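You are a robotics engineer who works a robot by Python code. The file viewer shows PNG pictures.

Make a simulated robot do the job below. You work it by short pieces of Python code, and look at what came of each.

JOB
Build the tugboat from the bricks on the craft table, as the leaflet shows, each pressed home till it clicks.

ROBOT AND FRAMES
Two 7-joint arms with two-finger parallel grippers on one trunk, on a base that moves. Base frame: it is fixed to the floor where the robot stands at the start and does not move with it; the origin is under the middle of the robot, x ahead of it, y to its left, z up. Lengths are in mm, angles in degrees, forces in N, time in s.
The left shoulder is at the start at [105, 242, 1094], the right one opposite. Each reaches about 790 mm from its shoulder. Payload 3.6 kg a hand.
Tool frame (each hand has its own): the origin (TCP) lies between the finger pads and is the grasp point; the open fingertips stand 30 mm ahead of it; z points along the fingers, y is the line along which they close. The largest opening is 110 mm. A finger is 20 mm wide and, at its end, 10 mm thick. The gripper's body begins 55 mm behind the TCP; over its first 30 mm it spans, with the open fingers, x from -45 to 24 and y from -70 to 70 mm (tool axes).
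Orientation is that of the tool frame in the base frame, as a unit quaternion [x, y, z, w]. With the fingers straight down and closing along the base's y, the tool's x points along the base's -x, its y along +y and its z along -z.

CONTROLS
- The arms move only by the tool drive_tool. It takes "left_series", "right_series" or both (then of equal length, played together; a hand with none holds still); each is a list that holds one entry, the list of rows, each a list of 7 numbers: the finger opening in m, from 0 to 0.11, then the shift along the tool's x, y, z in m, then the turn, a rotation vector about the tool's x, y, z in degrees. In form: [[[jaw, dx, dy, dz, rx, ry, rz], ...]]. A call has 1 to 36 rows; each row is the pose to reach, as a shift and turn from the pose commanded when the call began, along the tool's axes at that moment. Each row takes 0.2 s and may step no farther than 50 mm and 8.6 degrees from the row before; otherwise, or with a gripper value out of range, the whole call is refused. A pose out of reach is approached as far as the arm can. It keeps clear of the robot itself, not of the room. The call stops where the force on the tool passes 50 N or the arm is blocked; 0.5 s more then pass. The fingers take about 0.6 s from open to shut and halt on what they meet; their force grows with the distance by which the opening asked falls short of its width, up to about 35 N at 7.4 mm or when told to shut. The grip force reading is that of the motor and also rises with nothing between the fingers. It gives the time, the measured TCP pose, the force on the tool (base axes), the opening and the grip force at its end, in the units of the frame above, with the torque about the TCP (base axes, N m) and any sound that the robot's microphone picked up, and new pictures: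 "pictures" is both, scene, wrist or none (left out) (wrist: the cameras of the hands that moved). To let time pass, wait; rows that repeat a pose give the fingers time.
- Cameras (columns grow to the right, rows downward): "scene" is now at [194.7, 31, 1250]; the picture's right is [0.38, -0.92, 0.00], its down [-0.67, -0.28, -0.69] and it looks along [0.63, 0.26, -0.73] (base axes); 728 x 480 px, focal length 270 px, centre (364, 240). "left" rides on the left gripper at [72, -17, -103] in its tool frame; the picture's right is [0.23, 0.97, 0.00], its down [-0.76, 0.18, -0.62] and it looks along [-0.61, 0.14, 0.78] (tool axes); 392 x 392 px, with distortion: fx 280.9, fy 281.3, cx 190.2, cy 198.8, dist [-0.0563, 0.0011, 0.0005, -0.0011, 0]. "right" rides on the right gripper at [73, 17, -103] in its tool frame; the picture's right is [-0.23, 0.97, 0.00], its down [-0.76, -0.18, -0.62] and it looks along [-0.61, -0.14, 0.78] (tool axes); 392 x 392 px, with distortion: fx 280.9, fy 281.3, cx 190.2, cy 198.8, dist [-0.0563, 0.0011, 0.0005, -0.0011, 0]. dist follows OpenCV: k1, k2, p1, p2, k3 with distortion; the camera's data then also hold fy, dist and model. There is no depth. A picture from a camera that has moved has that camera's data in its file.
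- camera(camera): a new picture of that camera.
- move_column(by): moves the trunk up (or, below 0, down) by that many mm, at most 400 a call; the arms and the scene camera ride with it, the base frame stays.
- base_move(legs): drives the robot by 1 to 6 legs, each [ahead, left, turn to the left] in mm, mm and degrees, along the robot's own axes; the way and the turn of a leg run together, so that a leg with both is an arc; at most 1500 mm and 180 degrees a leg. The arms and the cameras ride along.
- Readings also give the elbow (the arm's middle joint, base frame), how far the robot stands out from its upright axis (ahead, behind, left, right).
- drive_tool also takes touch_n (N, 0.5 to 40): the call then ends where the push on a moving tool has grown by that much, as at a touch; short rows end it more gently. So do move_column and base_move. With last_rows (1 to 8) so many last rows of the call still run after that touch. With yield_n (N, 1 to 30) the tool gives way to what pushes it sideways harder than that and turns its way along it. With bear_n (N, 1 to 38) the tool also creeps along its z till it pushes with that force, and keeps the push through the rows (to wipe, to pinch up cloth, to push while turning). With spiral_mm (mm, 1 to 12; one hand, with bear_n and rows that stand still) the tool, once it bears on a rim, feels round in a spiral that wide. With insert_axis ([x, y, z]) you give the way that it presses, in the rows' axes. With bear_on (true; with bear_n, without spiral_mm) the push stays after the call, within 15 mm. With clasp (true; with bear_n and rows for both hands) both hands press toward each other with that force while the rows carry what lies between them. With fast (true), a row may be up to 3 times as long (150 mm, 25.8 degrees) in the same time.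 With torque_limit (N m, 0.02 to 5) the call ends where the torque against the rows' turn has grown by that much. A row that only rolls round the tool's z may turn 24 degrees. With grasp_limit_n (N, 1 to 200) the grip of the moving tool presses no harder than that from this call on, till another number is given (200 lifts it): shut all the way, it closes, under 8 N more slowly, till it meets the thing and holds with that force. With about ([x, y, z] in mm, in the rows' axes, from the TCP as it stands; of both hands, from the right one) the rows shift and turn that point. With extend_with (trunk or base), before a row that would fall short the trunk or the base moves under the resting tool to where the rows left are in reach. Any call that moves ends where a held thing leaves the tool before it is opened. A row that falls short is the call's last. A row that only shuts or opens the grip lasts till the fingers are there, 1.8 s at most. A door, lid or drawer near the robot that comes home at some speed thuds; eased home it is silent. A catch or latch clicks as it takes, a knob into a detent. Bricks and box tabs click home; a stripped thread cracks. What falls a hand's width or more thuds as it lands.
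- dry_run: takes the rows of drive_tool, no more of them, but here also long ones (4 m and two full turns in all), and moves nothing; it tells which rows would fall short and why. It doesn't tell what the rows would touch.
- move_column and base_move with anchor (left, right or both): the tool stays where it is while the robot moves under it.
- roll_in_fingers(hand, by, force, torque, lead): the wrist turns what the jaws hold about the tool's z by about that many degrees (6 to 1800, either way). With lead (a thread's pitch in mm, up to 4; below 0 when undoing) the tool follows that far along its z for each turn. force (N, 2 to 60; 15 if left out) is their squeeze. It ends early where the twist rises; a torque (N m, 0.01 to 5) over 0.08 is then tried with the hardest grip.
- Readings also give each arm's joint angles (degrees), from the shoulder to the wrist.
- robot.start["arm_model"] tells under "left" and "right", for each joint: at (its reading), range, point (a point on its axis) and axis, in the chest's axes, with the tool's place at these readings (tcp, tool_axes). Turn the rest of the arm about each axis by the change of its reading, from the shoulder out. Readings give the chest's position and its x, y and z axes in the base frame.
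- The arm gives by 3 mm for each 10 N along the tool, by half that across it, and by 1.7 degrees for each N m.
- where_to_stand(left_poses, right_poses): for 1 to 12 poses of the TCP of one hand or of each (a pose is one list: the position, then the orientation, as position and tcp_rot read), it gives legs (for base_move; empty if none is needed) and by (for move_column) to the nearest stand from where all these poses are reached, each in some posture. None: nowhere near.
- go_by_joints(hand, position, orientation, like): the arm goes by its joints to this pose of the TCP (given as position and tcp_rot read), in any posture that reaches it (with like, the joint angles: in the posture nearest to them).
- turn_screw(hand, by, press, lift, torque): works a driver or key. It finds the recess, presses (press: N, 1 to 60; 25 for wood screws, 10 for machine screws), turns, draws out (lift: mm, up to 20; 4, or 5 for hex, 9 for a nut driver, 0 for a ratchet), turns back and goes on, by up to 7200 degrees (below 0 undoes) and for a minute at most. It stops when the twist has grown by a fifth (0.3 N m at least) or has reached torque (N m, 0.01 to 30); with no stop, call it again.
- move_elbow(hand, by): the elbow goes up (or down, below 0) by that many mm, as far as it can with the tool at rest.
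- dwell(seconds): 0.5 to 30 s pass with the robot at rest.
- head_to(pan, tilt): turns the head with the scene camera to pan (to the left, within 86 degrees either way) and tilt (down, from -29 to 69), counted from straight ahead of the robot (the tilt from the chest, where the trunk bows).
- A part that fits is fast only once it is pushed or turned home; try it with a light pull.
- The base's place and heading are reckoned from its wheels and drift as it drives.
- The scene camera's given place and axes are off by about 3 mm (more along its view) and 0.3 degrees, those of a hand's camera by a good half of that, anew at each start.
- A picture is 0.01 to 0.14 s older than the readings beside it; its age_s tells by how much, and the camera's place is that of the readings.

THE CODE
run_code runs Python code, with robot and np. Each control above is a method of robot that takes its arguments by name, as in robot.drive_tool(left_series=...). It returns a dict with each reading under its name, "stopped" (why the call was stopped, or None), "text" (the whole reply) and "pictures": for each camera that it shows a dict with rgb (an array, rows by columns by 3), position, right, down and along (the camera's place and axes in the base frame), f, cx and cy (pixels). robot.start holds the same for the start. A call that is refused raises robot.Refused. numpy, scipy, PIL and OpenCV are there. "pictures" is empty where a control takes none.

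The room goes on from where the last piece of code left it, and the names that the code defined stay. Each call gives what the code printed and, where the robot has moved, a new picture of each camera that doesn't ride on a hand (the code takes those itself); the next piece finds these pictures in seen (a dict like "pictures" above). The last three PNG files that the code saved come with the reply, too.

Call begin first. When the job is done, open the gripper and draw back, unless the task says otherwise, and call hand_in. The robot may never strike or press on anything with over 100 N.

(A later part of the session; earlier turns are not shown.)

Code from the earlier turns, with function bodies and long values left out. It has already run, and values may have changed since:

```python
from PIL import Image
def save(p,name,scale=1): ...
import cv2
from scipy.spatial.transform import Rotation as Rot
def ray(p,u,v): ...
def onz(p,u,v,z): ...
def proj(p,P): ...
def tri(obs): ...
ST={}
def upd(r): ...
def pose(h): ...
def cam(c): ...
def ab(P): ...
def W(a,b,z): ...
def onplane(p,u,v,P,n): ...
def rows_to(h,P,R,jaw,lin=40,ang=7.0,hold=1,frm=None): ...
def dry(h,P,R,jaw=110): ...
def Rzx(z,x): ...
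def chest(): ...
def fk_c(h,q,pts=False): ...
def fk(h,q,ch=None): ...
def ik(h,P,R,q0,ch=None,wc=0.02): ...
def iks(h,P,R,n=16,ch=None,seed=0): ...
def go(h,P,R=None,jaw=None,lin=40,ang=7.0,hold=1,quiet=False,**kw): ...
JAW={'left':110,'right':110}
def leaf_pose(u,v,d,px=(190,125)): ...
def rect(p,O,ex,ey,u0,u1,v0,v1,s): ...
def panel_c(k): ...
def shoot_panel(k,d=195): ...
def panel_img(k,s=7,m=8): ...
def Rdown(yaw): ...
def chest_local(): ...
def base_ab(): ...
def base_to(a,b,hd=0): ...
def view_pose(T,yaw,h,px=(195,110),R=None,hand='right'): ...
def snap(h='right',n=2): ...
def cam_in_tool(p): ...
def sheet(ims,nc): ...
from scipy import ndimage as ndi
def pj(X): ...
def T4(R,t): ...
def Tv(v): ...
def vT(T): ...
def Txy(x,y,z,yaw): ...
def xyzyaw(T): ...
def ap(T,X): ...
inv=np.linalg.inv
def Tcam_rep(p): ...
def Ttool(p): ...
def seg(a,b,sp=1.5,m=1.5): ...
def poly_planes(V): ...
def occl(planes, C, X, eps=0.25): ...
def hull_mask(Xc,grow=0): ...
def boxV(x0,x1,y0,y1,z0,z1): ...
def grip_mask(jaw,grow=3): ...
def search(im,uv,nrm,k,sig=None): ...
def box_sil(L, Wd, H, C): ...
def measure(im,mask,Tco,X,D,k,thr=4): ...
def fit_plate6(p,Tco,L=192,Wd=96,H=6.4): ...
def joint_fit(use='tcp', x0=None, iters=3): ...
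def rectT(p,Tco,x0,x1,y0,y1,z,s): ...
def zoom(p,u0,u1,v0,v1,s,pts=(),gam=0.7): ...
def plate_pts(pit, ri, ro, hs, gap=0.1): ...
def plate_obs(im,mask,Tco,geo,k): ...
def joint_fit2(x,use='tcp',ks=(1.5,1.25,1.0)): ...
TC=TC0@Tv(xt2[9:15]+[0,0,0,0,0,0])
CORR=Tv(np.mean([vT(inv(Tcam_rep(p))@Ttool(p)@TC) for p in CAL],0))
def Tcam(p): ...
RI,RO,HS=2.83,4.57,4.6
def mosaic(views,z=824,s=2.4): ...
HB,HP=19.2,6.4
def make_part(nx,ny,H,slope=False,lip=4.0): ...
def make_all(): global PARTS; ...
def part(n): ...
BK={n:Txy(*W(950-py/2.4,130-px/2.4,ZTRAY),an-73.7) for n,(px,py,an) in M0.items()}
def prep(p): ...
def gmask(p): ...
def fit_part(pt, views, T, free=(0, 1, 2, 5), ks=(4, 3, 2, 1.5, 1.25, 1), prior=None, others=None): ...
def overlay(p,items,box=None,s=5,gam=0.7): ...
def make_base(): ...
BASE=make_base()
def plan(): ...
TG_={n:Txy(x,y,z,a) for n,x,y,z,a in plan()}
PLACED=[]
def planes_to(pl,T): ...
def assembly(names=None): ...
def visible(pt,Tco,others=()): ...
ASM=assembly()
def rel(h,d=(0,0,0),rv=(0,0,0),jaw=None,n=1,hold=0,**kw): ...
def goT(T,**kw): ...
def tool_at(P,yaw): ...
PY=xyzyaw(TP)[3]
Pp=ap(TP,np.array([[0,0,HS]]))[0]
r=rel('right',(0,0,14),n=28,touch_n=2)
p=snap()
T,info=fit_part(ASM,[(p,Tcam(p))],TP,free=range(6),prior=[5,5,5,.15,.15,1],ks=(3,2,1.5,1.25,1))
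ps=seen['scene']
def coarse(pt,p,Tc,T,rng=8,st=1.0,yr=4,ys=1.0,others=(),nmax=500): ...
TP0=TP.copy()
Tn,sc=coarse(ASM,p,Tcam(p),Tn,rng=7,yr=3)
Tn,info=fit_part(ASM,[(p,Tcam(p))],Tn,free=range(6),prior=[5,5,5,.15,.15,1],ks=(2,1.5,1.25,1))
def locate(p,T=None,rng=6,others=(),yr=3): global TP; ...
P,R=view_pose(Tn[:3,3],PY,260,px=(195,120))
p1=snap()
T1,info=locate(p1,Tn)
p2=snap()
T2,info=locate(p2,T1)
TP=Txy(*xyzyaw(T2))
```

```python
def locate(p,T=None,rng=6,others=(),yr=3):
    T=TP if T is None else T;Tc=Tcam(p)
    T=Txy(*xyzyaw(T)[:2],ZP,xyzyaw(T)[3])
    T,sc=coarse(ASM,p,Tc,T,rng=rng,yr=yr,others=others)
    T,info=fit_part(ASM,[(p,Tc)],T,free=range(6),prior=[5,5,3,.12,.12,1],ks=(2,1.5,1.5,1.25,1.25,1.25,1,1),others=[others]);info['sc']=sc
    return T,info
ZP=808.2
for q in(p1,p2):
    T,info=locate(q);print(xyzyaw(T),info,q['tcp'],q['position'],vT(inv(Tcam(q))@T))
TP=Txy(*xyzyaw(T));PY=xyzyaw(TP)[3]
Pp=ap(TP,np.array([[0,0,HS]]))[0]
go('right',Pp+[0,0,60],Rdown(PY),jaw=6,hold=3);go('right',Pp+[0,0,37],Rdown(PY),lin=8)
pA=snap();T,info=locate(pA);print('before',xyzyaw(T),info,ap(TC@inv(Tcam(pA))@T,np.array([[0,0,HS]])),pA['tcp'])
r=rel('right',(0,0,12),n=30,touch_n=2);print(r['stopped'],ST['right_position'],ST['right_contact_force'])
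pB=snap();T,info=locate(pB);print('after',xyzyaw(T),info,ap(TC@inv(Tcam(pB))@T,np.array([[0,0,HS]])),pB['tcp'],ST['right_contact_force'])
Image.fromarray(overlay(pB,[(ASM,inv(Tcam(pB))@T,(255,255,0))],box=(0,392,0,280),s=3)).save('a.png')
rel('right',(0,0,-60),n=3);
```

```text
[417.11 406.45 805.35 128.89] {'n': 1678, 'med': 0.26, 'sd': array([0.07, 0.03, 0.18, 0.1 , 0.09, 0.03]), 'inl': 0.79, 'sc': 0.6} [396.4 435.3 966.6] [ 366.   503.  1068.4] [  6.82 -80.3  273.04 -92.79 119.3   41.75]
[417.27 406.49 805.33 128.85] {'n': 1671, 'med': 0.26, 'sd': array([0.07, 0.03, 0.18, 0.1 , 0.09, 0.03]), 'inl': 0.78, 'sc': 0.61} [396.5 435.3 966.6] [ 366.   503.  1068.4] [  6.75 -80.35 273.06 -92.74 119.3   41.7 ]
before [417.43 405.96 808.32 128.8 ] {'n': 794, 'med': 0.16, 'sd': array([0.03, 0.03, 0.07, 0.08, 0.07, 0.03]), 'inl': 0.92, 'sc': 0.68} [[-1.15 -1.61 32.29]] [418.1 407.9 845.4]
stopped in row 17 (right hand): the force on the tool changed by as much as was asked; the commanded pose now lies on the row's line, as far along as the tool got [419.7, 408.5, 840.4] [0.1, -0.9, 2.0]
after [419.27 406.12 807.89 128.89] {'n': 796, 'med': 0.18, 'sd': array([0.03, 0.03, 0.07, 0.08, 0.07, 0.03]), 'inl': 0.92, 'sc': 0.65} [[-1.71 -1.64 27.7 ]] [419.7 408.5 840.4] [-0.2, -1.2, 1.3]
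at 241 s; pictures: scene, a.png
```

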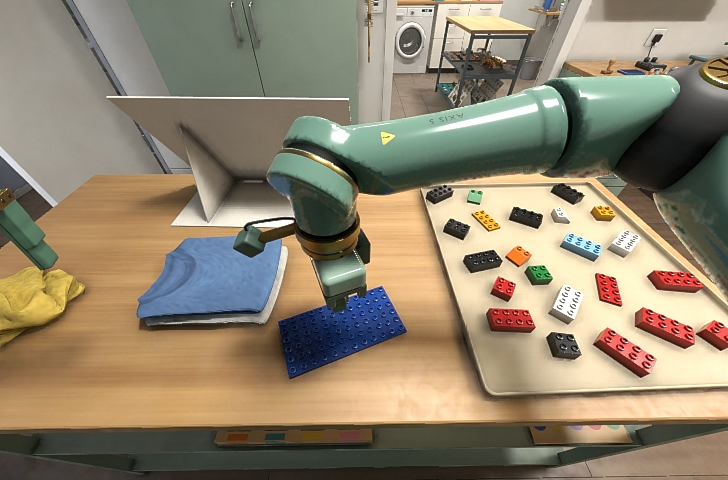

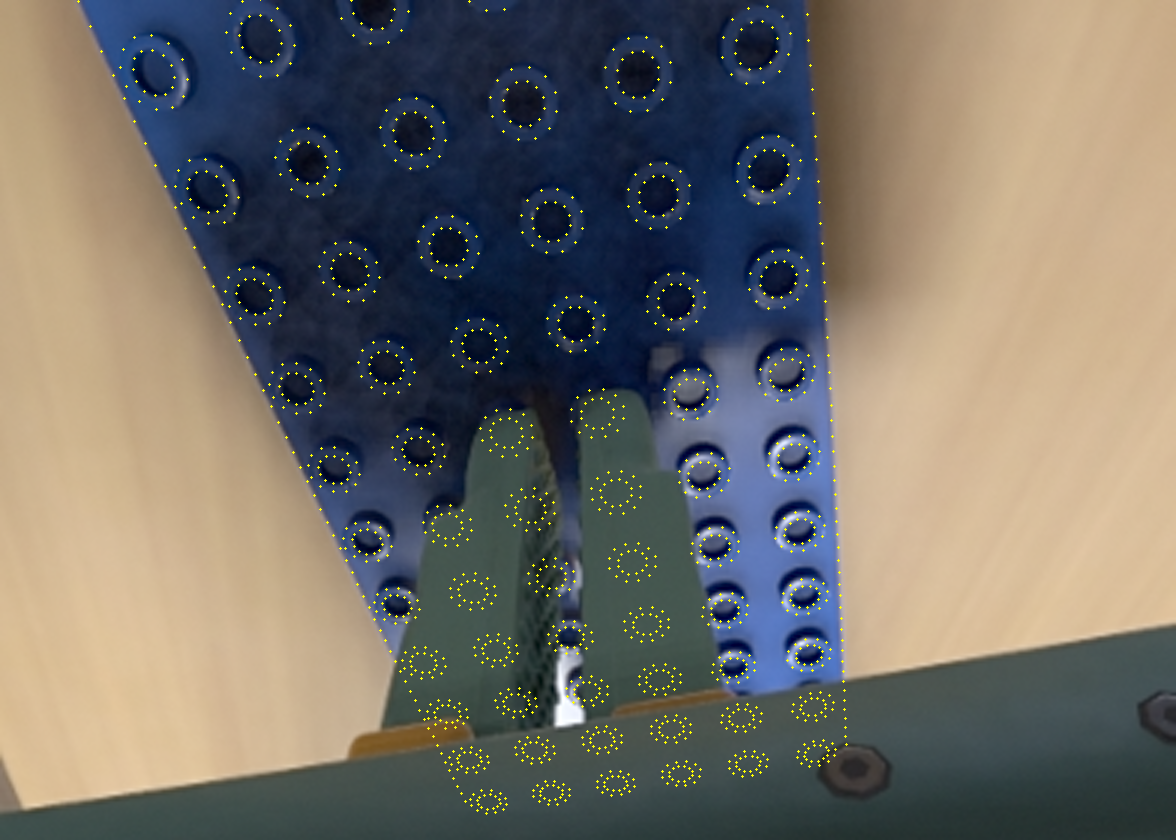

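```python
TCold=TC.copy();TC=TC.copy();TC[2,3]+=2.3;CORR=CORR@inv(TCold)@TC
ZP=805.9;ZTRAY=803.2
for n in BK: 
    x=xyzyaw(BK[n]);BK[n]=Txy(x[0],x[1],ZTRAY,x[3])
TP=Txy(418,406,ZP,128.85)
def grip_mask(jaw,grow=3):
    m=np.zeros((392,392),bool);Ti=inv(TC)
    for s in(-1,1):
        y0=s*jaw/2
        m|=hull_mask(ap(Ti,boxV(-10,10,y0,y0+s*11,5,30)))|hull_mask(ap(Ti,boxV(-11.5,11.5,y0,y0+s*17,-50,8)))
    v,u=np.mgrid[:392,:392];m|=v>(270-u*(270-208)/392)-1
    return ndi.binary_dilation(m,iterations=grow)
def move_to(Tt,Tnow,n=None,lin=10,**kw):
    # relative move from a (vision-derived) tool pose to a goal pose
    v=vT(inv(Tnow)@Tt);n=n or int(max(1,np.ceil(np.linalg.norm(v[:3])/lin),np.ceil(np.linalg.norm(v[3:])/4)))
    return rel('right',v[:3],v[3:],n=n,**kw)
def toolv(p): return Tcam(p)@inv(TC)
go('right',TP[:3,3]+[0,0,55],Rdown(PY),jaw=110,hold=4)
p=snap();T,info=locate(p);print(xyzyaw(T),info)
G=T@Tv([0,0,30-6.4+1.8,0,0,0])@T4(Rdown(0),[0,0,0])
r=move_to(G,toolv(p),lin=3,touch_n=4);print(r['stopped'],ST['right_position'],ST['right_contact_force'])
r=rel('right',jaw=92,hold=4);print(ST['right_gripper_width'],ST['right_gripper_force'],ST['right_contact_force'])
pA=snap();save(pA,'a.png',2)
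d=(TP0[:3,3]-T[:3,3])*[.5,.5,0];print(d)
if 90<ST['right_gripper_width']<99:
    r=rel('right',pose('right')[1].inv().apply(d),n=10,touch_n=6);print(r['stopped'],ST['right_contact_force'])
rel('right',jaw=110,hold=3);rel('right',(0,0,-50),n=3)
TP=Txy(*(T[:3,3]+d),PY)
p=snap();T,info=locate(p);print(xyzyaw(T),info);TP=Txy(*xyzyaw(T)[:2],ZP,xyzyaw(T)[3]);PY=xyzyaw(TP)[3]
```

```text
[418.39 405.5  805.79 128.87] {'n': 1349, 'med': 0.17, 'sd': array([0.03, 0.02, 0.07, 0.07, 0.06, 0.02]), 'inl': 0.9, 'sc': 0.71}
None [418.2, 405.7, 830.9] [1.3, 0.4, 0.2]
95.2 13.4 [0.0, -1.2, 1.0]
[37.83 -2.12  0.  ]
None [0.4, -0.4, 1.0]
[456.23 404.72 805.81 128.86] {'n': 1464, 'med': 0.16, 'sd': array([0.04, 0.02, 0.08, 0.07, 0.06, 0.02]), 'inl': 0.91, 'sc': 0.7}
at 252 s; pictures: scene, a.png
```

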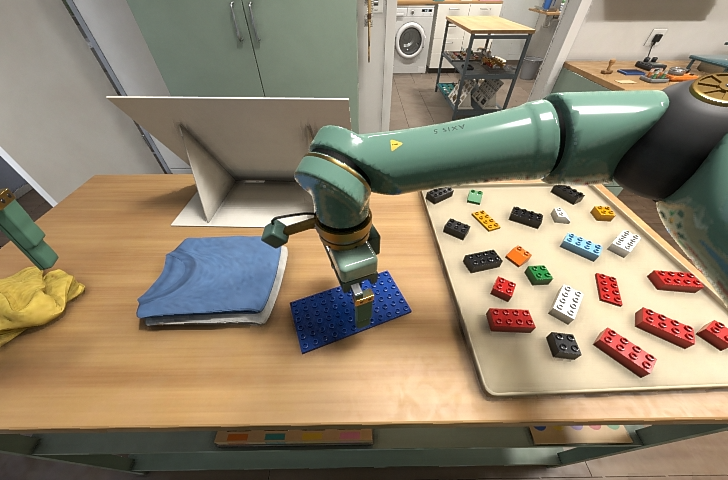

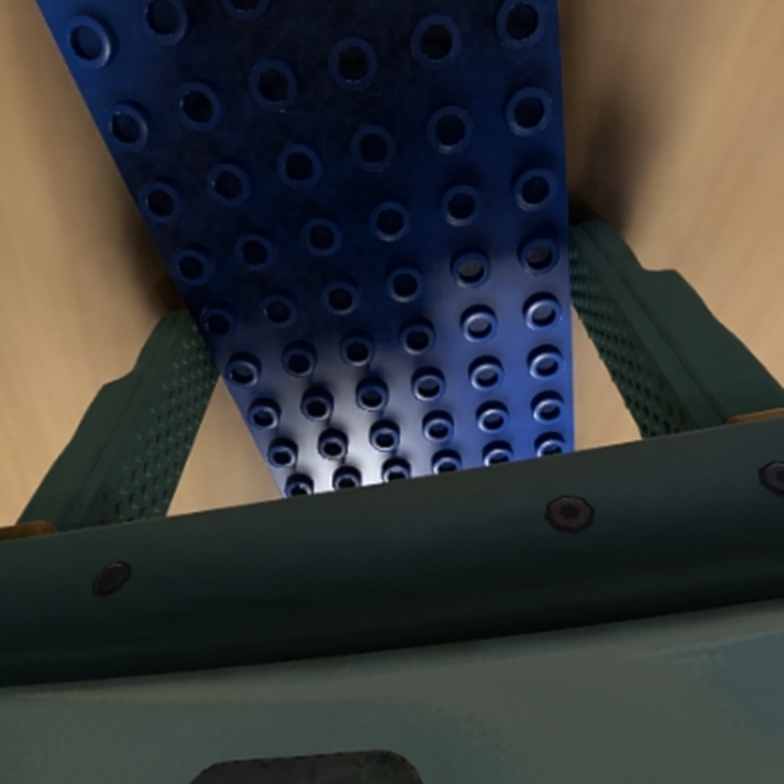

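```python
T,info=locate(pA,Txy(418.3,405.6,ZP,128.87));print('gripped plate in tool',vT(inv(T4(Rdown(0),[0,0,0]))@inv(inv(T)@toolv(pA))) , ap(inv(toolv(pA))@T,np.zeros((1,3))),info)
LOOSE=set(BK)
def foot(n,T=None):
    pt=part(n);T=BK[n] if T is None else T
    return ap(T,np.array([[-pt['L']/2,-pt['W']/2,0],[pt['L']/2,-pt['W']/2,0],[pt['L']/2,pt['W']/2,0],[-pt['L']/2,pt['W']/2,0]]))[:,:2]
def pdist(A,B):
    def d(P,Q):
        return min(-cv2.pointPolygonTest(Q.astype(np.float32),(float(x),float(y)),True) for i in range(4) for x,y in np.linspace(P[i],P[(i+1)%4],8))
    return min(d(A,B),d(B,A))
def gwidth(n,ry): return part(n)['W'] if ry%180==0 else part(n)['L']
def clearance(n,ry,extra=16):
    w=gwidth(n,ry)+extra;Tt=BK[n]@Txy(0,0,0,ry);out=[]
    for s in(-1,1):
        F=ap(Tt,np.array([[-11,s*w/2,0],[11,s*w/2,0],[11,s*(w/2+12),0],[-11,s*(w/2+12),0]]))[:,:2]
        out.append(min((round(pdist(F,foot(m)),1),m) for m in LOOSE if m!=n))
    return out
GRIP={n:(90 if n in('r4a','r4b','r4c','k4a','k4c','k4d','w4a','w4b','b4','rp') else 0) for n in TG_}
for n in TG_: print(n,clearance(n,GRIP[n]),end='; ')
def wrap(a,lo): return (a-lo)%360+lo
def choose_ry(n,pref=70):
    th=xyzyaw(BK[n])[3];opts=[GRIP[n],GRIP[n]+180]
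    if n[1]=='2': opts=[0,90,180,270]
    return min(opts,key=lambda o:abs(wrap(th+o-pref,-180)))
def tool_yaw():
    x=pose('right')[1].apply([1,0,0]);return np.degrees(np.arctan2(x[1],x[0]))
def travel(P,yaw,jaw=None,zs=None):
    # up, across (turning through the joint's free range), down
    zs=zs or ZSAFE;p,R=pose('right');y0=wrap(tool_yaw(),-140);y1=wrap(yaw,-140)
    if p[2]<zs-15: go('right',[p[0],p[1],zs],Rdown(y0),lin=30)
    p=pose('right')[0];Q=np.array([P[0],P[1],max(zs,P[2])])
    if abs(y1-y0)>150:
        r=go('right',(p+Q)/2,Rdown((y0+y1)/2),jaw=jaw,lin=35,ang=6)
    r=go('right',Q,Rdown(y1),jaw=jaw,lin=35,ang=6)
    if r['stopped'] or np.linalg.norm(pose('right')[0]-Q)>8: raise RuntimeError('did not get across '+str(ST['right_joint angles']))
    r=go('right',P,Rdown(y1),lin=20)
    if r['stopped'] or np.linalg.norm(pose('right')[0]-P)>6: raise RuntimeError('did not get down '+str(ST['right_joint angles']))
ZSAFE=940
def gz_of(n): return 1.2 if n[1]=='p' else 8.5
def fit_loose(n,p,T=None,rng=6,yr=6):
    T=BK[n] if T is None else T;Tc=Tcam(p)
    T,sc=coarse(part(n),p,Tc,T,rng=rng,yr=yr,ys=1.5)
    T,info=fit_part(part(n),[(p,Tc)],T,free=range(6),prior=[5,5,1.0,.12,.12,3],ks=(2,2,1.5,1.5,1.25,1.25,1));info['sc']=sc
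    return T,info
CUR={}
def hover(n,ry=None,extra=16,rng=6):
    ry=choose_ry(n) if ry is None else ry
    x=xyzyaw(BK[n]);travel(np.array([x[0],x[1],ZTRAY+30+gz_of(n)+42]),x[3]+ry,jaw=100)
    p=snap();T,info=fit_loose(n,p,rng=rng)
    print(n,'moved',vT(inv(BK[n])@T),info,'joints',np.array(ST['right_joint angles']).round())
    CUR.update(n=n,ry=ry,p=p,T=T,extra=extra,info=info);x=xyzyaw(T);BK[n]=Txy(x[0],x[1],ZTRAY,x[3])
    return overlay(p,[(part(n),inv(Tcam(p))@T,(0,255,255))],box=(70,310,20,230),s=4)
Image.fromarray(hover('r4d')).save('a.png')
```

```text
gripped plate in tool [  0.15  -0.19 -25.25  -0.08  -0.16   0.19] [[ 0.15  0.19 25.25]] {'n': 1083, 'med': 0.19, 'sd': array([0.03, 0.02, 0.05, 0.07, 0.06, 0.03]), 'inl': 0.9, 'sc': 0.7}
r4d [(45.9, 'r2a'), (43.2, 'w4b')]; r4a [(10.5, 'k2'), (52.5, 'r2b')]; r4b [(68.5, 'r4c'), (17.9, 'w4a')]; r4c [(12.2, 'r2a'), (3.4, 'rp')]; r2a [(53.8, 'r4c'), (21.0, 'r4c')]; k4b [(37.8, 'gs'), (84.8, 'gs')]; k4a [(3.7, 'os'), (53.6, 'r2b')]; k4c [(19.1, 'ws'), (34.3, 'yp')]; k4d [(15.9, 'y2'), (105.7, 'ws')]; k3 [(50.8, 'k4a'), (29.3, 'yp')]; os [(23.7, 'k4a'), (-5.3, 'g2')]; yp [(18.6, 'k3'), (23.1, 'k4c')]; w4a [(22.4, 'g2'), (12.9, 'k2')]; w4b [(40.1, 'y2'), (13.3, 'b4')]; ws [(32.3, 'b4'), (48.2, 'k4d')]; y2 [(30.1, 'w4b'), (22.1, 'k4d')]; b4 [(27.5, 'w4b'), (31.1, 'k4c')]; r2b [(9.2, 'r4a'), (20.6, 'k4a')]; rp [(15.8, 'b4'), (21.2, 'r4c')]; k2 [(50.7, 'r4a'), (15.3, 'w4a')]; gs [(20.2, 'k4b'), (38.9, 'yp')]; r4d moved [ 0.65 -1.07  0.01 -0.03 -0.09  0.05] {'n': 419, 'med': 0.23, 'sd': array([0.11, 0.06, 0.24, 0.11, 0.11, 0.1 ]), 'inl': 0.84, 'sc': 0.83} joints [ 129.   74. -119.   74. -114.  103. -117.]
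at 259 s; pictures: scene, a.png
```

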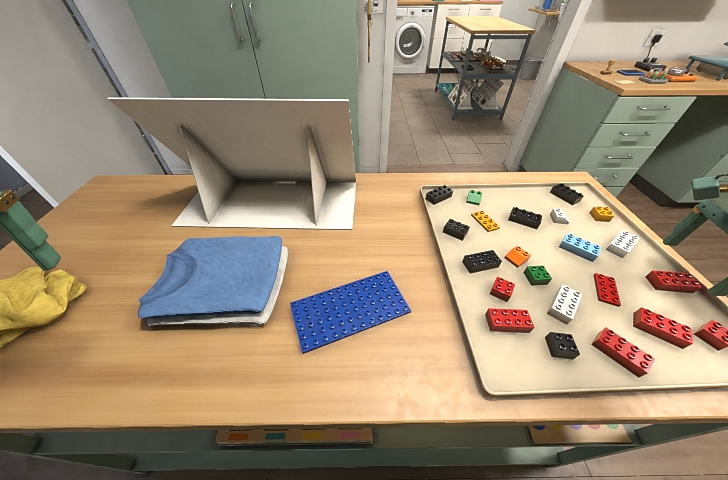

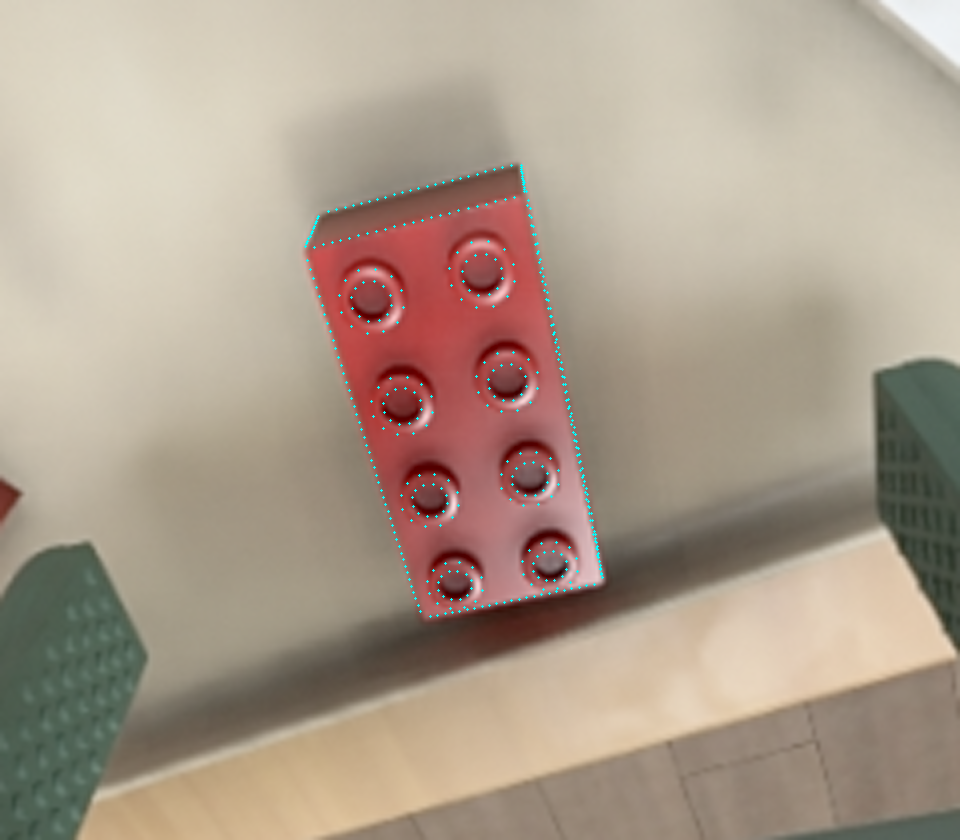

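```python
FLIP=T4(Rdown(0),[0,0,0])
def Gof(n,ry,gz=None,dx=0): return Txy(0,0,30+(gz_of(n) if gz is None else gz),ry)@Txy(dx,0,0,0)@FLIP   # tool in part frame
def fit_held(n,p,TB,rng=2):
    T,sc=coarse(part(n),p,TC,TB,rng=rng,st=.5,yr=0)
    T,info=fit_part(part(n),[(p,TC)],T,free=range(6),prior=[3,3,1.0,1.5,1.5,1],ks=(2,1.5,1.5,1.25,1.25,1,1));info['sc']=sc
    return T,info
def grasp(gz=None,dx=0,dy=0):
    n,ry,p,T=CUR['n'],CUR['ry'],CUR['p'],CUR['T'];w=gwidth(n,ry)
    G=Gof(n,ry,gz,dx);Tt=T@G@Tv([0,dy,0,0,0,0]);up=Tt@Tv([0,0,-24,0,0,0])
    move_to(up,toolv(p),jaw=min(110,w+CUR['extra']),hold=2)
    p=snap();T,info=fit_loose(n,p,T=Txy(*xyzyaw(T)),rng=2,yr=1.5);print('near',vT(inv(toolv(p))@T@G),info)
    if info['inl']>0.6 and info['n']>120: r=move_to(T@G@Tv([0,dy,0,0,0,0]),toolv(p),lin=2.5,touch_n=4)
    else: r=rel('right',(0,0,24),n=10,touch_n=4)
    if r['stopped']: print('TOUCH on the way down',r['stopped'],ST['right_position'],ST['right_contact_force']);raise RuntimeError('touch')
    rel('right',jaw=w+2,hold=1)
    rel('right',jaw=w-10,hold=3);print('grip',ST['right_gripper_width'],ST['right_gripper_force'],ST['right_contact_force'],ST['right_position'])
    rel('right',(0,0,-12),n=3);rel('right',(0,0,-33),n=2)
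    p=snap();TB,info=fit_held(n,p,inv(G));CUR.update(TB=TB,G=G,ph=p);LOOSE.discard(n)
    print('held',vT(G@TB),info,ST['right_gripper_width'])
    return overlay(p,[(part(n),inv(TC)@TB,(0,255,255))],box=(70,310,20,230),s=4)
Image.fromarray(grasp()).save('a.png')
```

```text
near [-0.62 -0.86 23.79 -0.3  -0.13  0.18] {'n': 426, 'med': 0.25, 'sd': array([0.1 , 0.05, 0.2 , 0.11, 0.11, 0.09]), 'inl': 0.79, 'sc': 0.84}
grip 30.6 30.1 [-0.1, -0.6, -0.3] [671.1, -152.1, 842.8]
held [ 0.1  -0.03  0.23 -0.35 -0.19  0.37] {'n': 319, 'med': 0.16, 'sd': array([0.13, 0.1 , 0.17, 0.26, 0.18, 0.1 ]), 'inl': 0.85, 'sc': 0.83} 30.6
at 268 s; pictures: scene, a.png
```

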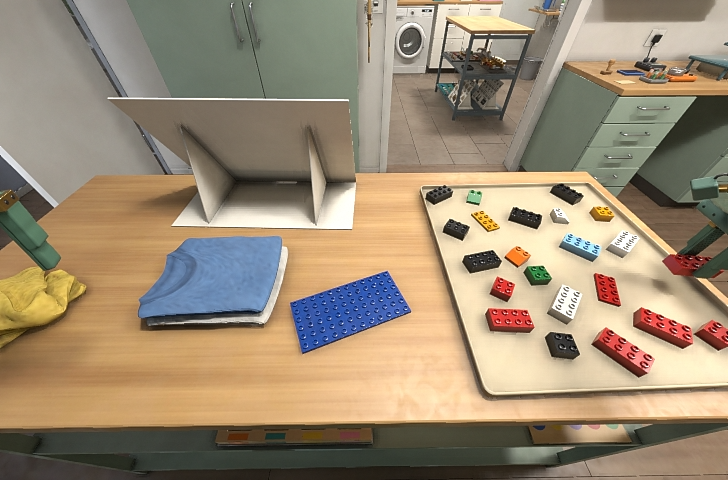

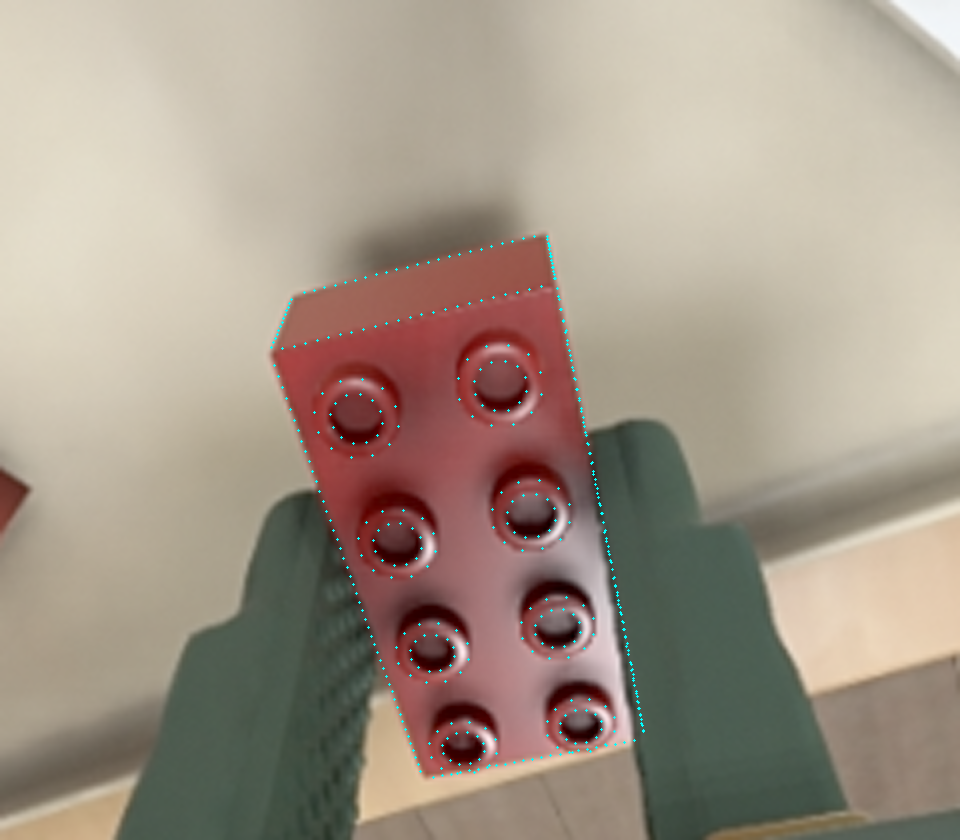

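```python
def sym_opts(n): return [0] if n[1]=='s' else [0,90,180,270] if n[1]=='2' else [0,180]
def choose_target(n,pref=None):
    # part pose on the plate (with its symmetry) that gives the wanted tool yaw
    want=0 if n not in('r4a','k4a') else -90
    if pref is not None: want=pref
    best=None
    for o in sym_opts(n):
        Tt=TG_[n]@Txy(0,0,0,o);ty=xyzyaw(Tt@inv(CUR['TB']))[3];d=abs(wrap(ty-want,-180))
        if best is None or d<best[0]: best=(d,Tt,ty)
    return best[1],best[2]
def measure_rel(rng=2,yr=1,refit=True):
    global TP
    n=CUR['n'];p=snap();Tc=Tcam(p)
    if refit:
        TB,ib=fit_part(part(n),[(p,TC)],CUR['TB'],free=range(6),prior=[1,1,0.4,.5,.5,.5],ks=(1.5,1.25,1,1))
    else: TB,ib=CUR['TB'],{}
    pl=part(n)['pl'].copy();V=part(n)['V'].copy();V[V[:,2]>part(n)['H']-.01,2]+=HS;pl=poly_planes(V)
    T,info=locate(p,rng=rng,yr=yr,others=[(pl,inv(TC)@TB)])
    x=xyzyaw(T);TP=Txy(x[0],x[1],ZP,x[3])
    Tb=inv(T)@toolv(p)@TB      # brick in the plate frame
    err=vT(Tb@inv(CUR['Tt']));err[:3]=Tb[:3,3]-CUR['Tt'][:3,3]
    CUR.update(p=p,Tpl=T,TBnow=TB,err=err,ib=ib,ip=info)
    return err
def show_rel(s=4):
    p=CUR['p'];n=CUR['n'];Tco=inv(Tcam(p))@CUR['Tpl'];Tcb=inv(TC)@CUR['TBnow']
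    u=pj(ap(Tco,ASM['X'][visible(ASM,Tco,[(part(n)['pl'],Tcb)])]));ub=pj(ap(Tcb,part(n)['X'][visible(part(n),Tcb)]))
    return zoom(p,30,360,0,250,s,[(u,(255,255,0)),(ub,(0,255,255))])
def goal_tool(h,off=(0,0)): return CUR['Tpl']@Txy(off[0],off[1],h,0)@CUR['Tt']@inv(CUR['TBnow'])
def approach(pref=None,h=7.5,h0=30):
    n=CUR['n'];Tt,ty=choose_target(n,pref);CUR['Tt']=Tt
    X=TP@Txy(0,0,h0,0)@Tt@inv(CUR['G'].copy()@np.eye(4))@np.eye(4) if False else TP@Txy(0,0,h0,0)@Tt@inv(CUR['TB'])
    travel(X[:3,3],xyzyaw(X)[3])
    e=measure_rel(rng=7,yr=3);print('at',h0,e,CUR['ip'],CUR['ib'])
    if CUR['ip']['inl']<0.65 or CUR['ip']['sc']<0.3: raise RuntimeError('plate not found')
    return align(h,True)
def align(h,first=False,tol=0.3):
    for it in range(5):
        r=move_to(goal_tool(h),toolv(CUR['p']),lin=3,touch_n=4) if first and it==0 else move_to(goal_tool(h),toolv(CUR['p']),hold=1)
        if r['stopped']: print('TOUCH in align',r['stopped'],ST['right_contact_force']);measure_rel();raise RuntimeError('touch')
        e=measure_rel();print('at',h,e,'plate',CUR['ip']['n'],CUR['ip']['inl'],'brick',CUR['ib']['n'],CUR['ib']['inl'],vT(inv(CUR['TB'])@CUR['TBnow']))
        if np.abs(e[:2]).max()<tol and abs(e[5])<0.3 and np.abs(e[3:5]).max()<0.6: break
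    return e
approach()
Image.fromarray(show_rel()).save('a.png')
```

```text
go: None err 3.4 0.1 clock: 268.5
go: None err 3.2 0.4 clock: 272.2
go: None err 4.1 0.4 clock: 273.3
at 30 [-3.42  0.69 29.36 -0.04  0.27 -0.14] {'n': 569, 'med': 0.17, 'sd': array([0.04, 0.04, 0.14, 0.1 , 0.1 , 0.05]), 'inl': 0.89, 'sc': 0.73} {'n': 315, 'med': 0.23, 'sd': array([0.13, 0.11, 0.17, 0.26, 0.18, 0.11]), 'inl': 0.79}
at 7.5 [ 0.74  0.32  9.23  0.19  0.21 -0.26] plate 546 0.89 brick 309 0.83 [-0.3   0.16  0.42  0.17  0.21 -0.2 ]
at 7.5 [-0.81 -0.18  8.31 -0.07 -0.27  0.29] plate 542 0.9 brick 311 0.82 [-0.29  0.18  0.4   0.22  0.23 -0.17]
at 7.5 [ 0.37 -0.38  6.62  0.25 -0.02 -0.13] plate 535 0.91 brick 310 0.83 [-0.29  0.16  0.4   0.19  0.21 -0.2 ]
at 7.5 [-0.13  0.54  8.26 -0.21  0.15 -0.12] plate 538 0.9 brick 310 0.82 [-0.29  0.17  0.41  0.2   0.21 -0.19]
at 7.5 [-0.11  0.08  6.54  0.35 -0.04  0.39] plate 535 0.9 brick 313 0.81 [-0.27  0.16  0.39  0.16  0.22 -0.2 ]
at 281 s; pictures: scene, a.png
```

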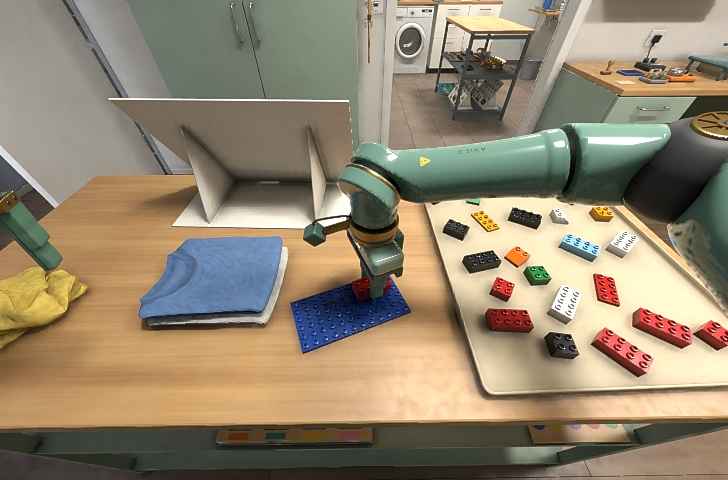

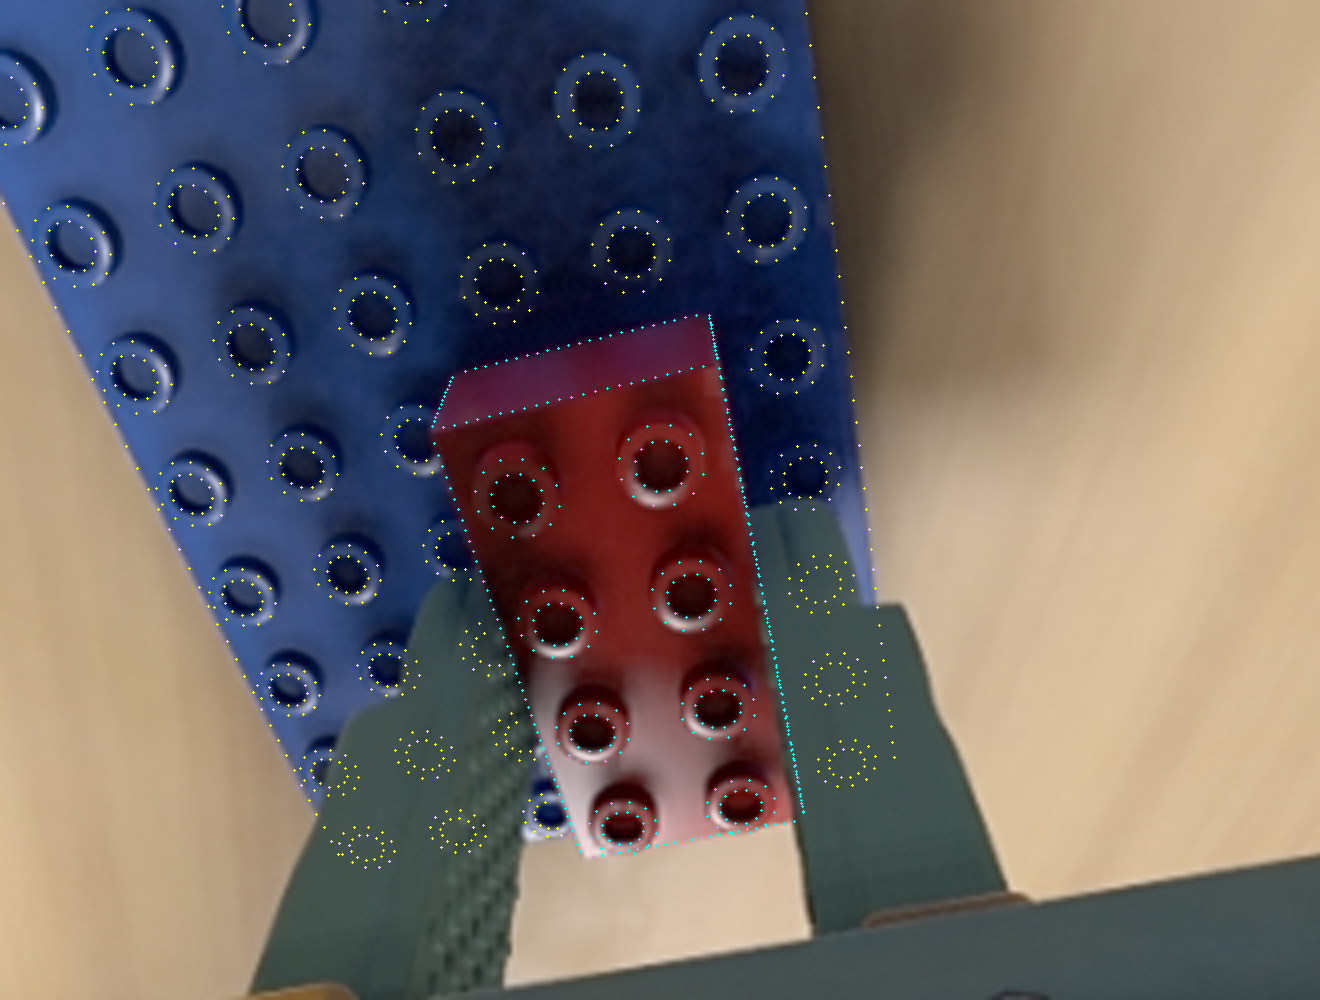

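```python
def brief(r):
    ks=('left_','right_joint','right_elbow','trunk','robot x','stands','chest','head','right joints','right_tcp')
    return ' | '.join(l for l in r['text'].split('\n') if not l.startswith(ks))
r=rel('right',(0,0,8),n=16,touch_n=3);print(brief(r))
print(measure_rel(),ST['right_contact_force'],vT(inv(CUR['TB'])@CUR['TBnow']))
Image.fromarray(show_rel(3)).save('a.png')
```

```text
clock: 283.2 | right_position: [497.9, 376.8, 848.3] | right_contact_force: [0.3, -0.4, 0.1] | right_torque: [0.02, 0.0, 0.03] | right_gripper_width: 30.6 | right_gripper_force: 30.2 | stopped in row 10 (right hand): the force on the tool changed by as much as was asked; the commanded pose now lies on the row's line, as far along as the tool got
[ 0.63 -0.21  4.08  0.29  0.03  0.39] [0.4, -0.4, -0.2] [-0.28  0.17  0.41  0.21  0.2  -0.17]
at 284 s; pictures: scene, a.png
```

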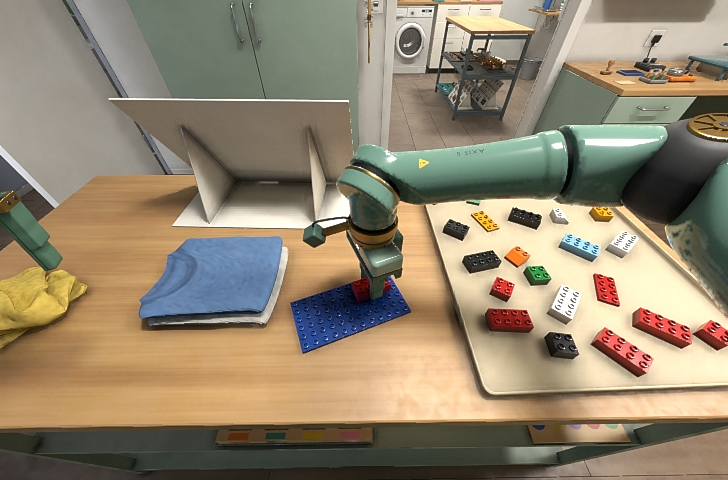

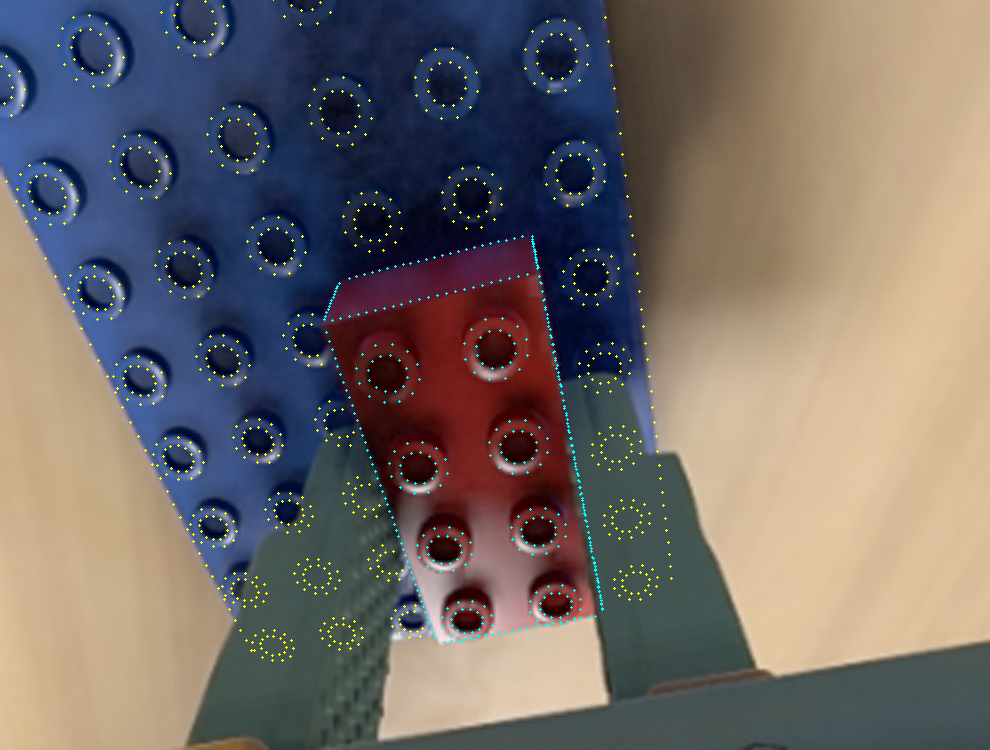

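```python
def nudge(gain=0.55,dz=0):
    v=vT(inv(toolv(CUR['p']))@goal_tool(CUR['err'][2]))*gain
    return rel('right',v[:3]+[0,0,dz],v[3:],n=1,hold=1)
nudge();print(measure_rel(),ST['right_contact_force'])
r=rel('right',n=1,hold=11,bear_n=12);print(brief(r))
print(measure_rel(),ST['right_contact_force'],vT(inv(CUR['TB'])@CUR['TBnow']),xyzyaw(TP))
```

```text
[-0.36  0.05  3.49 -0.09 -0.1  -0.14] [-0.1, 0.1, -0.2]
clock: 287.4 | right_position: [499.8, 377.6, 845.7] | right_contact_force: [1.0, -0.5, 13.7] | right_mean force: [1.1, -1.05, 11.11] | right_torque: [-0.1, -0.09, 0.04] | right_gripper_width: 30.6 | right_gripper_force: 30.6
[-0.35  0.03  2.58 -0.38  0.07 -0.16] [1.1, -1.2, 11.9] [-0.25  0.16  0.36  0.2   0.21 -0.19] [456.78 405.32 805.9  129.07]
at 288 s; pictures: scene
```

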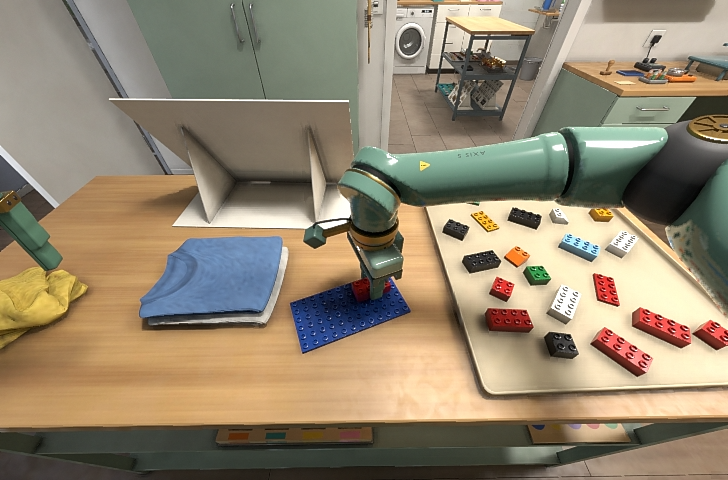

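```python
for F in(20,28):
    r=rel('right',n=1,hold=9,bear_n=F);print(brief(r))
    print(measure_rel(),ST['right_contact_force'],vT(inv(CUR['TB'])@CUR['TBnow']),xyzyaw(TP))
    if 'click' in r['text']: break
print(r.keys())
Image.fromarray(show_rel(3)).save('a.png')
```

```text
clock: 290.1 | right_position: [499.0, 377.1, 843.6] | right_contact_force: [1.2, -1.4, 19.1] | right_mean force: [0.46, -2.14, 17.64] | right_torque: [-0.23, -0.03, 0.05] | right_gripper_width: 30.6 | right_gripper_force: 30.4 | heard: click
[-0.39  0.01 -0.22 -0.37  0.36 -0.16] [1.4, -1.4, 18.6] [-0.22  0.16  0.33  0.22  0.16 -0.18] [455.23 405.67 805.9  129.09]
dict_keys(['stopped', 'text', 'clock', 'left_position', 'left_tcp_rot', 'left_contact_force', 'left_mean force', 'left_torque', 'left_gripper_width', 'left_gripper_force', 'left_joint angles', 'left_elbow', 'right_position', 'right_tcp_rot', 'right_contact_force', 'right_mean force', 'right_torque', 'right_gripper_width', 'right_gripper_force', 'right_joint angles', 'right_elbow', "right joints allow a turn about the tool's z of", 'trunk travel left (down, up)', 'robot x, y, heading', 'stands out', 'chest position', 'chest axes', 'head pan, tilt', 'heard', 'pictures'])
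at 291 s; pictures: scene, a.png
```

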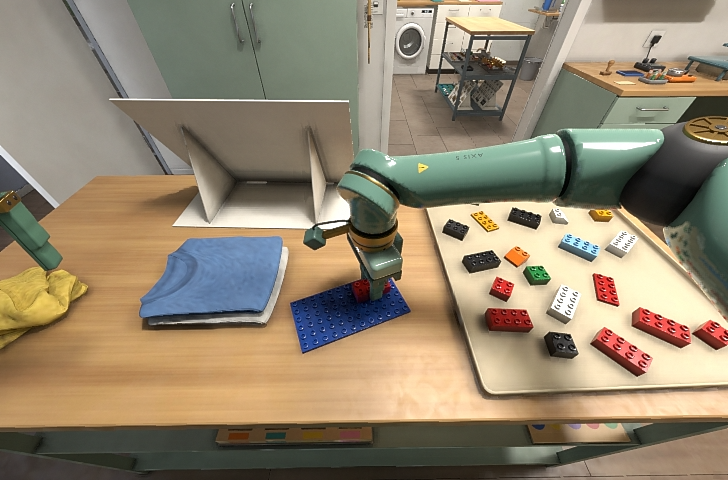

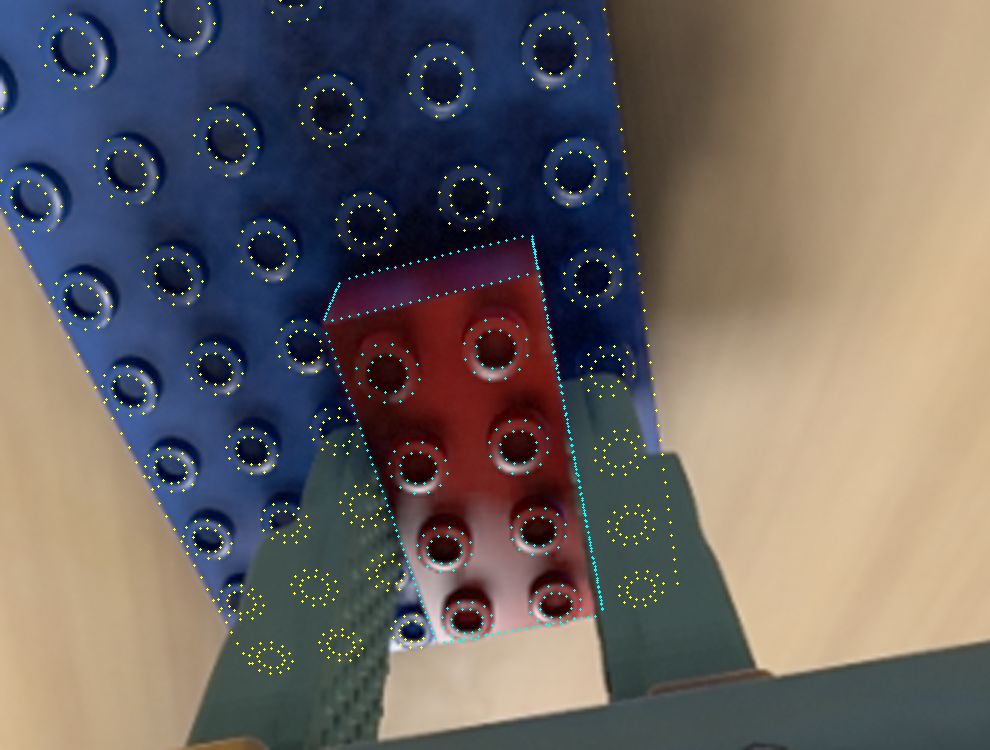

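```python
LOG=[]
def release(extra=14):
    global ASM
    n=CUR['n'];w=gwidth(n,CUR['ry'])
    r=rel('right',n=1,hold=9,bear_n=1.5);f=ST['right_contact_force']
    rel('right',jaw=min(110,w+extra),hold=2)
    rel('right',(0,0,-20),n=4);rel('right',(0,0,-35),n=2,jaw=100)
    PLACED.append(n);ASM=assembly();print('released',n,f)
    return verify(n)
def verify(n,s=3):
    global TP
    p=snap();T,info=locate(p,rng=3,yr=2);x=xyzyaw(T);TP=Txy(x[0],x[1],ZP,x[3])
    oth=[(part(m)['pl'],inv(Tcam(p))@T@TG_[m]) for m in PLACED if m!=n]
    Tb,ib=fit_part(part(n),[(p,Tcam(p))],T@TG_[n],free=range(6),prior=[2,2,2,1,1,1],ks=(2,1.5,1.25,1,1),others=[oth])
    print('plate',x,info['inl'],info['sc'],'| brick off',vT(inv(T@TG_[n])@Tb),ib['inl'])
    u=pj(ap(inv(Tcam(p))@T,ASM['X'][visible(ASM,inv(Tcam(p))@T)]))
    return zoom(p,30,360,0,250,s,[(u,(255,255,0))])
Image.fromarray(release()).save('a.png')
Image.fromarray(hover('r4a')).save('b.png')
```

```text
released r4d [0.7, 0.6, 1.9]
plate [455.16 405.47 806.3  129.  ] 0.91 0.71 | brick off [-0.14  0.05 -0.12  0.07  0.2  -0.04] 0.88
go: None err 4.2 0.3 clock: 297.5
r4a moved [ 0.64  1.93 -0.29 -0.07  0.03  0.08] {'n': 393, 'med': 0.19, 'sd': array([0.06, 0.1 , 0.22, 0.11, 0.11, 0.12]), 'inl': 0.91, 'sc': 0.83} joints [ 114.   60.  -97.  128. -121.  106.   37.]
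at 303 s; pictures: scene, a.png, b.png
```

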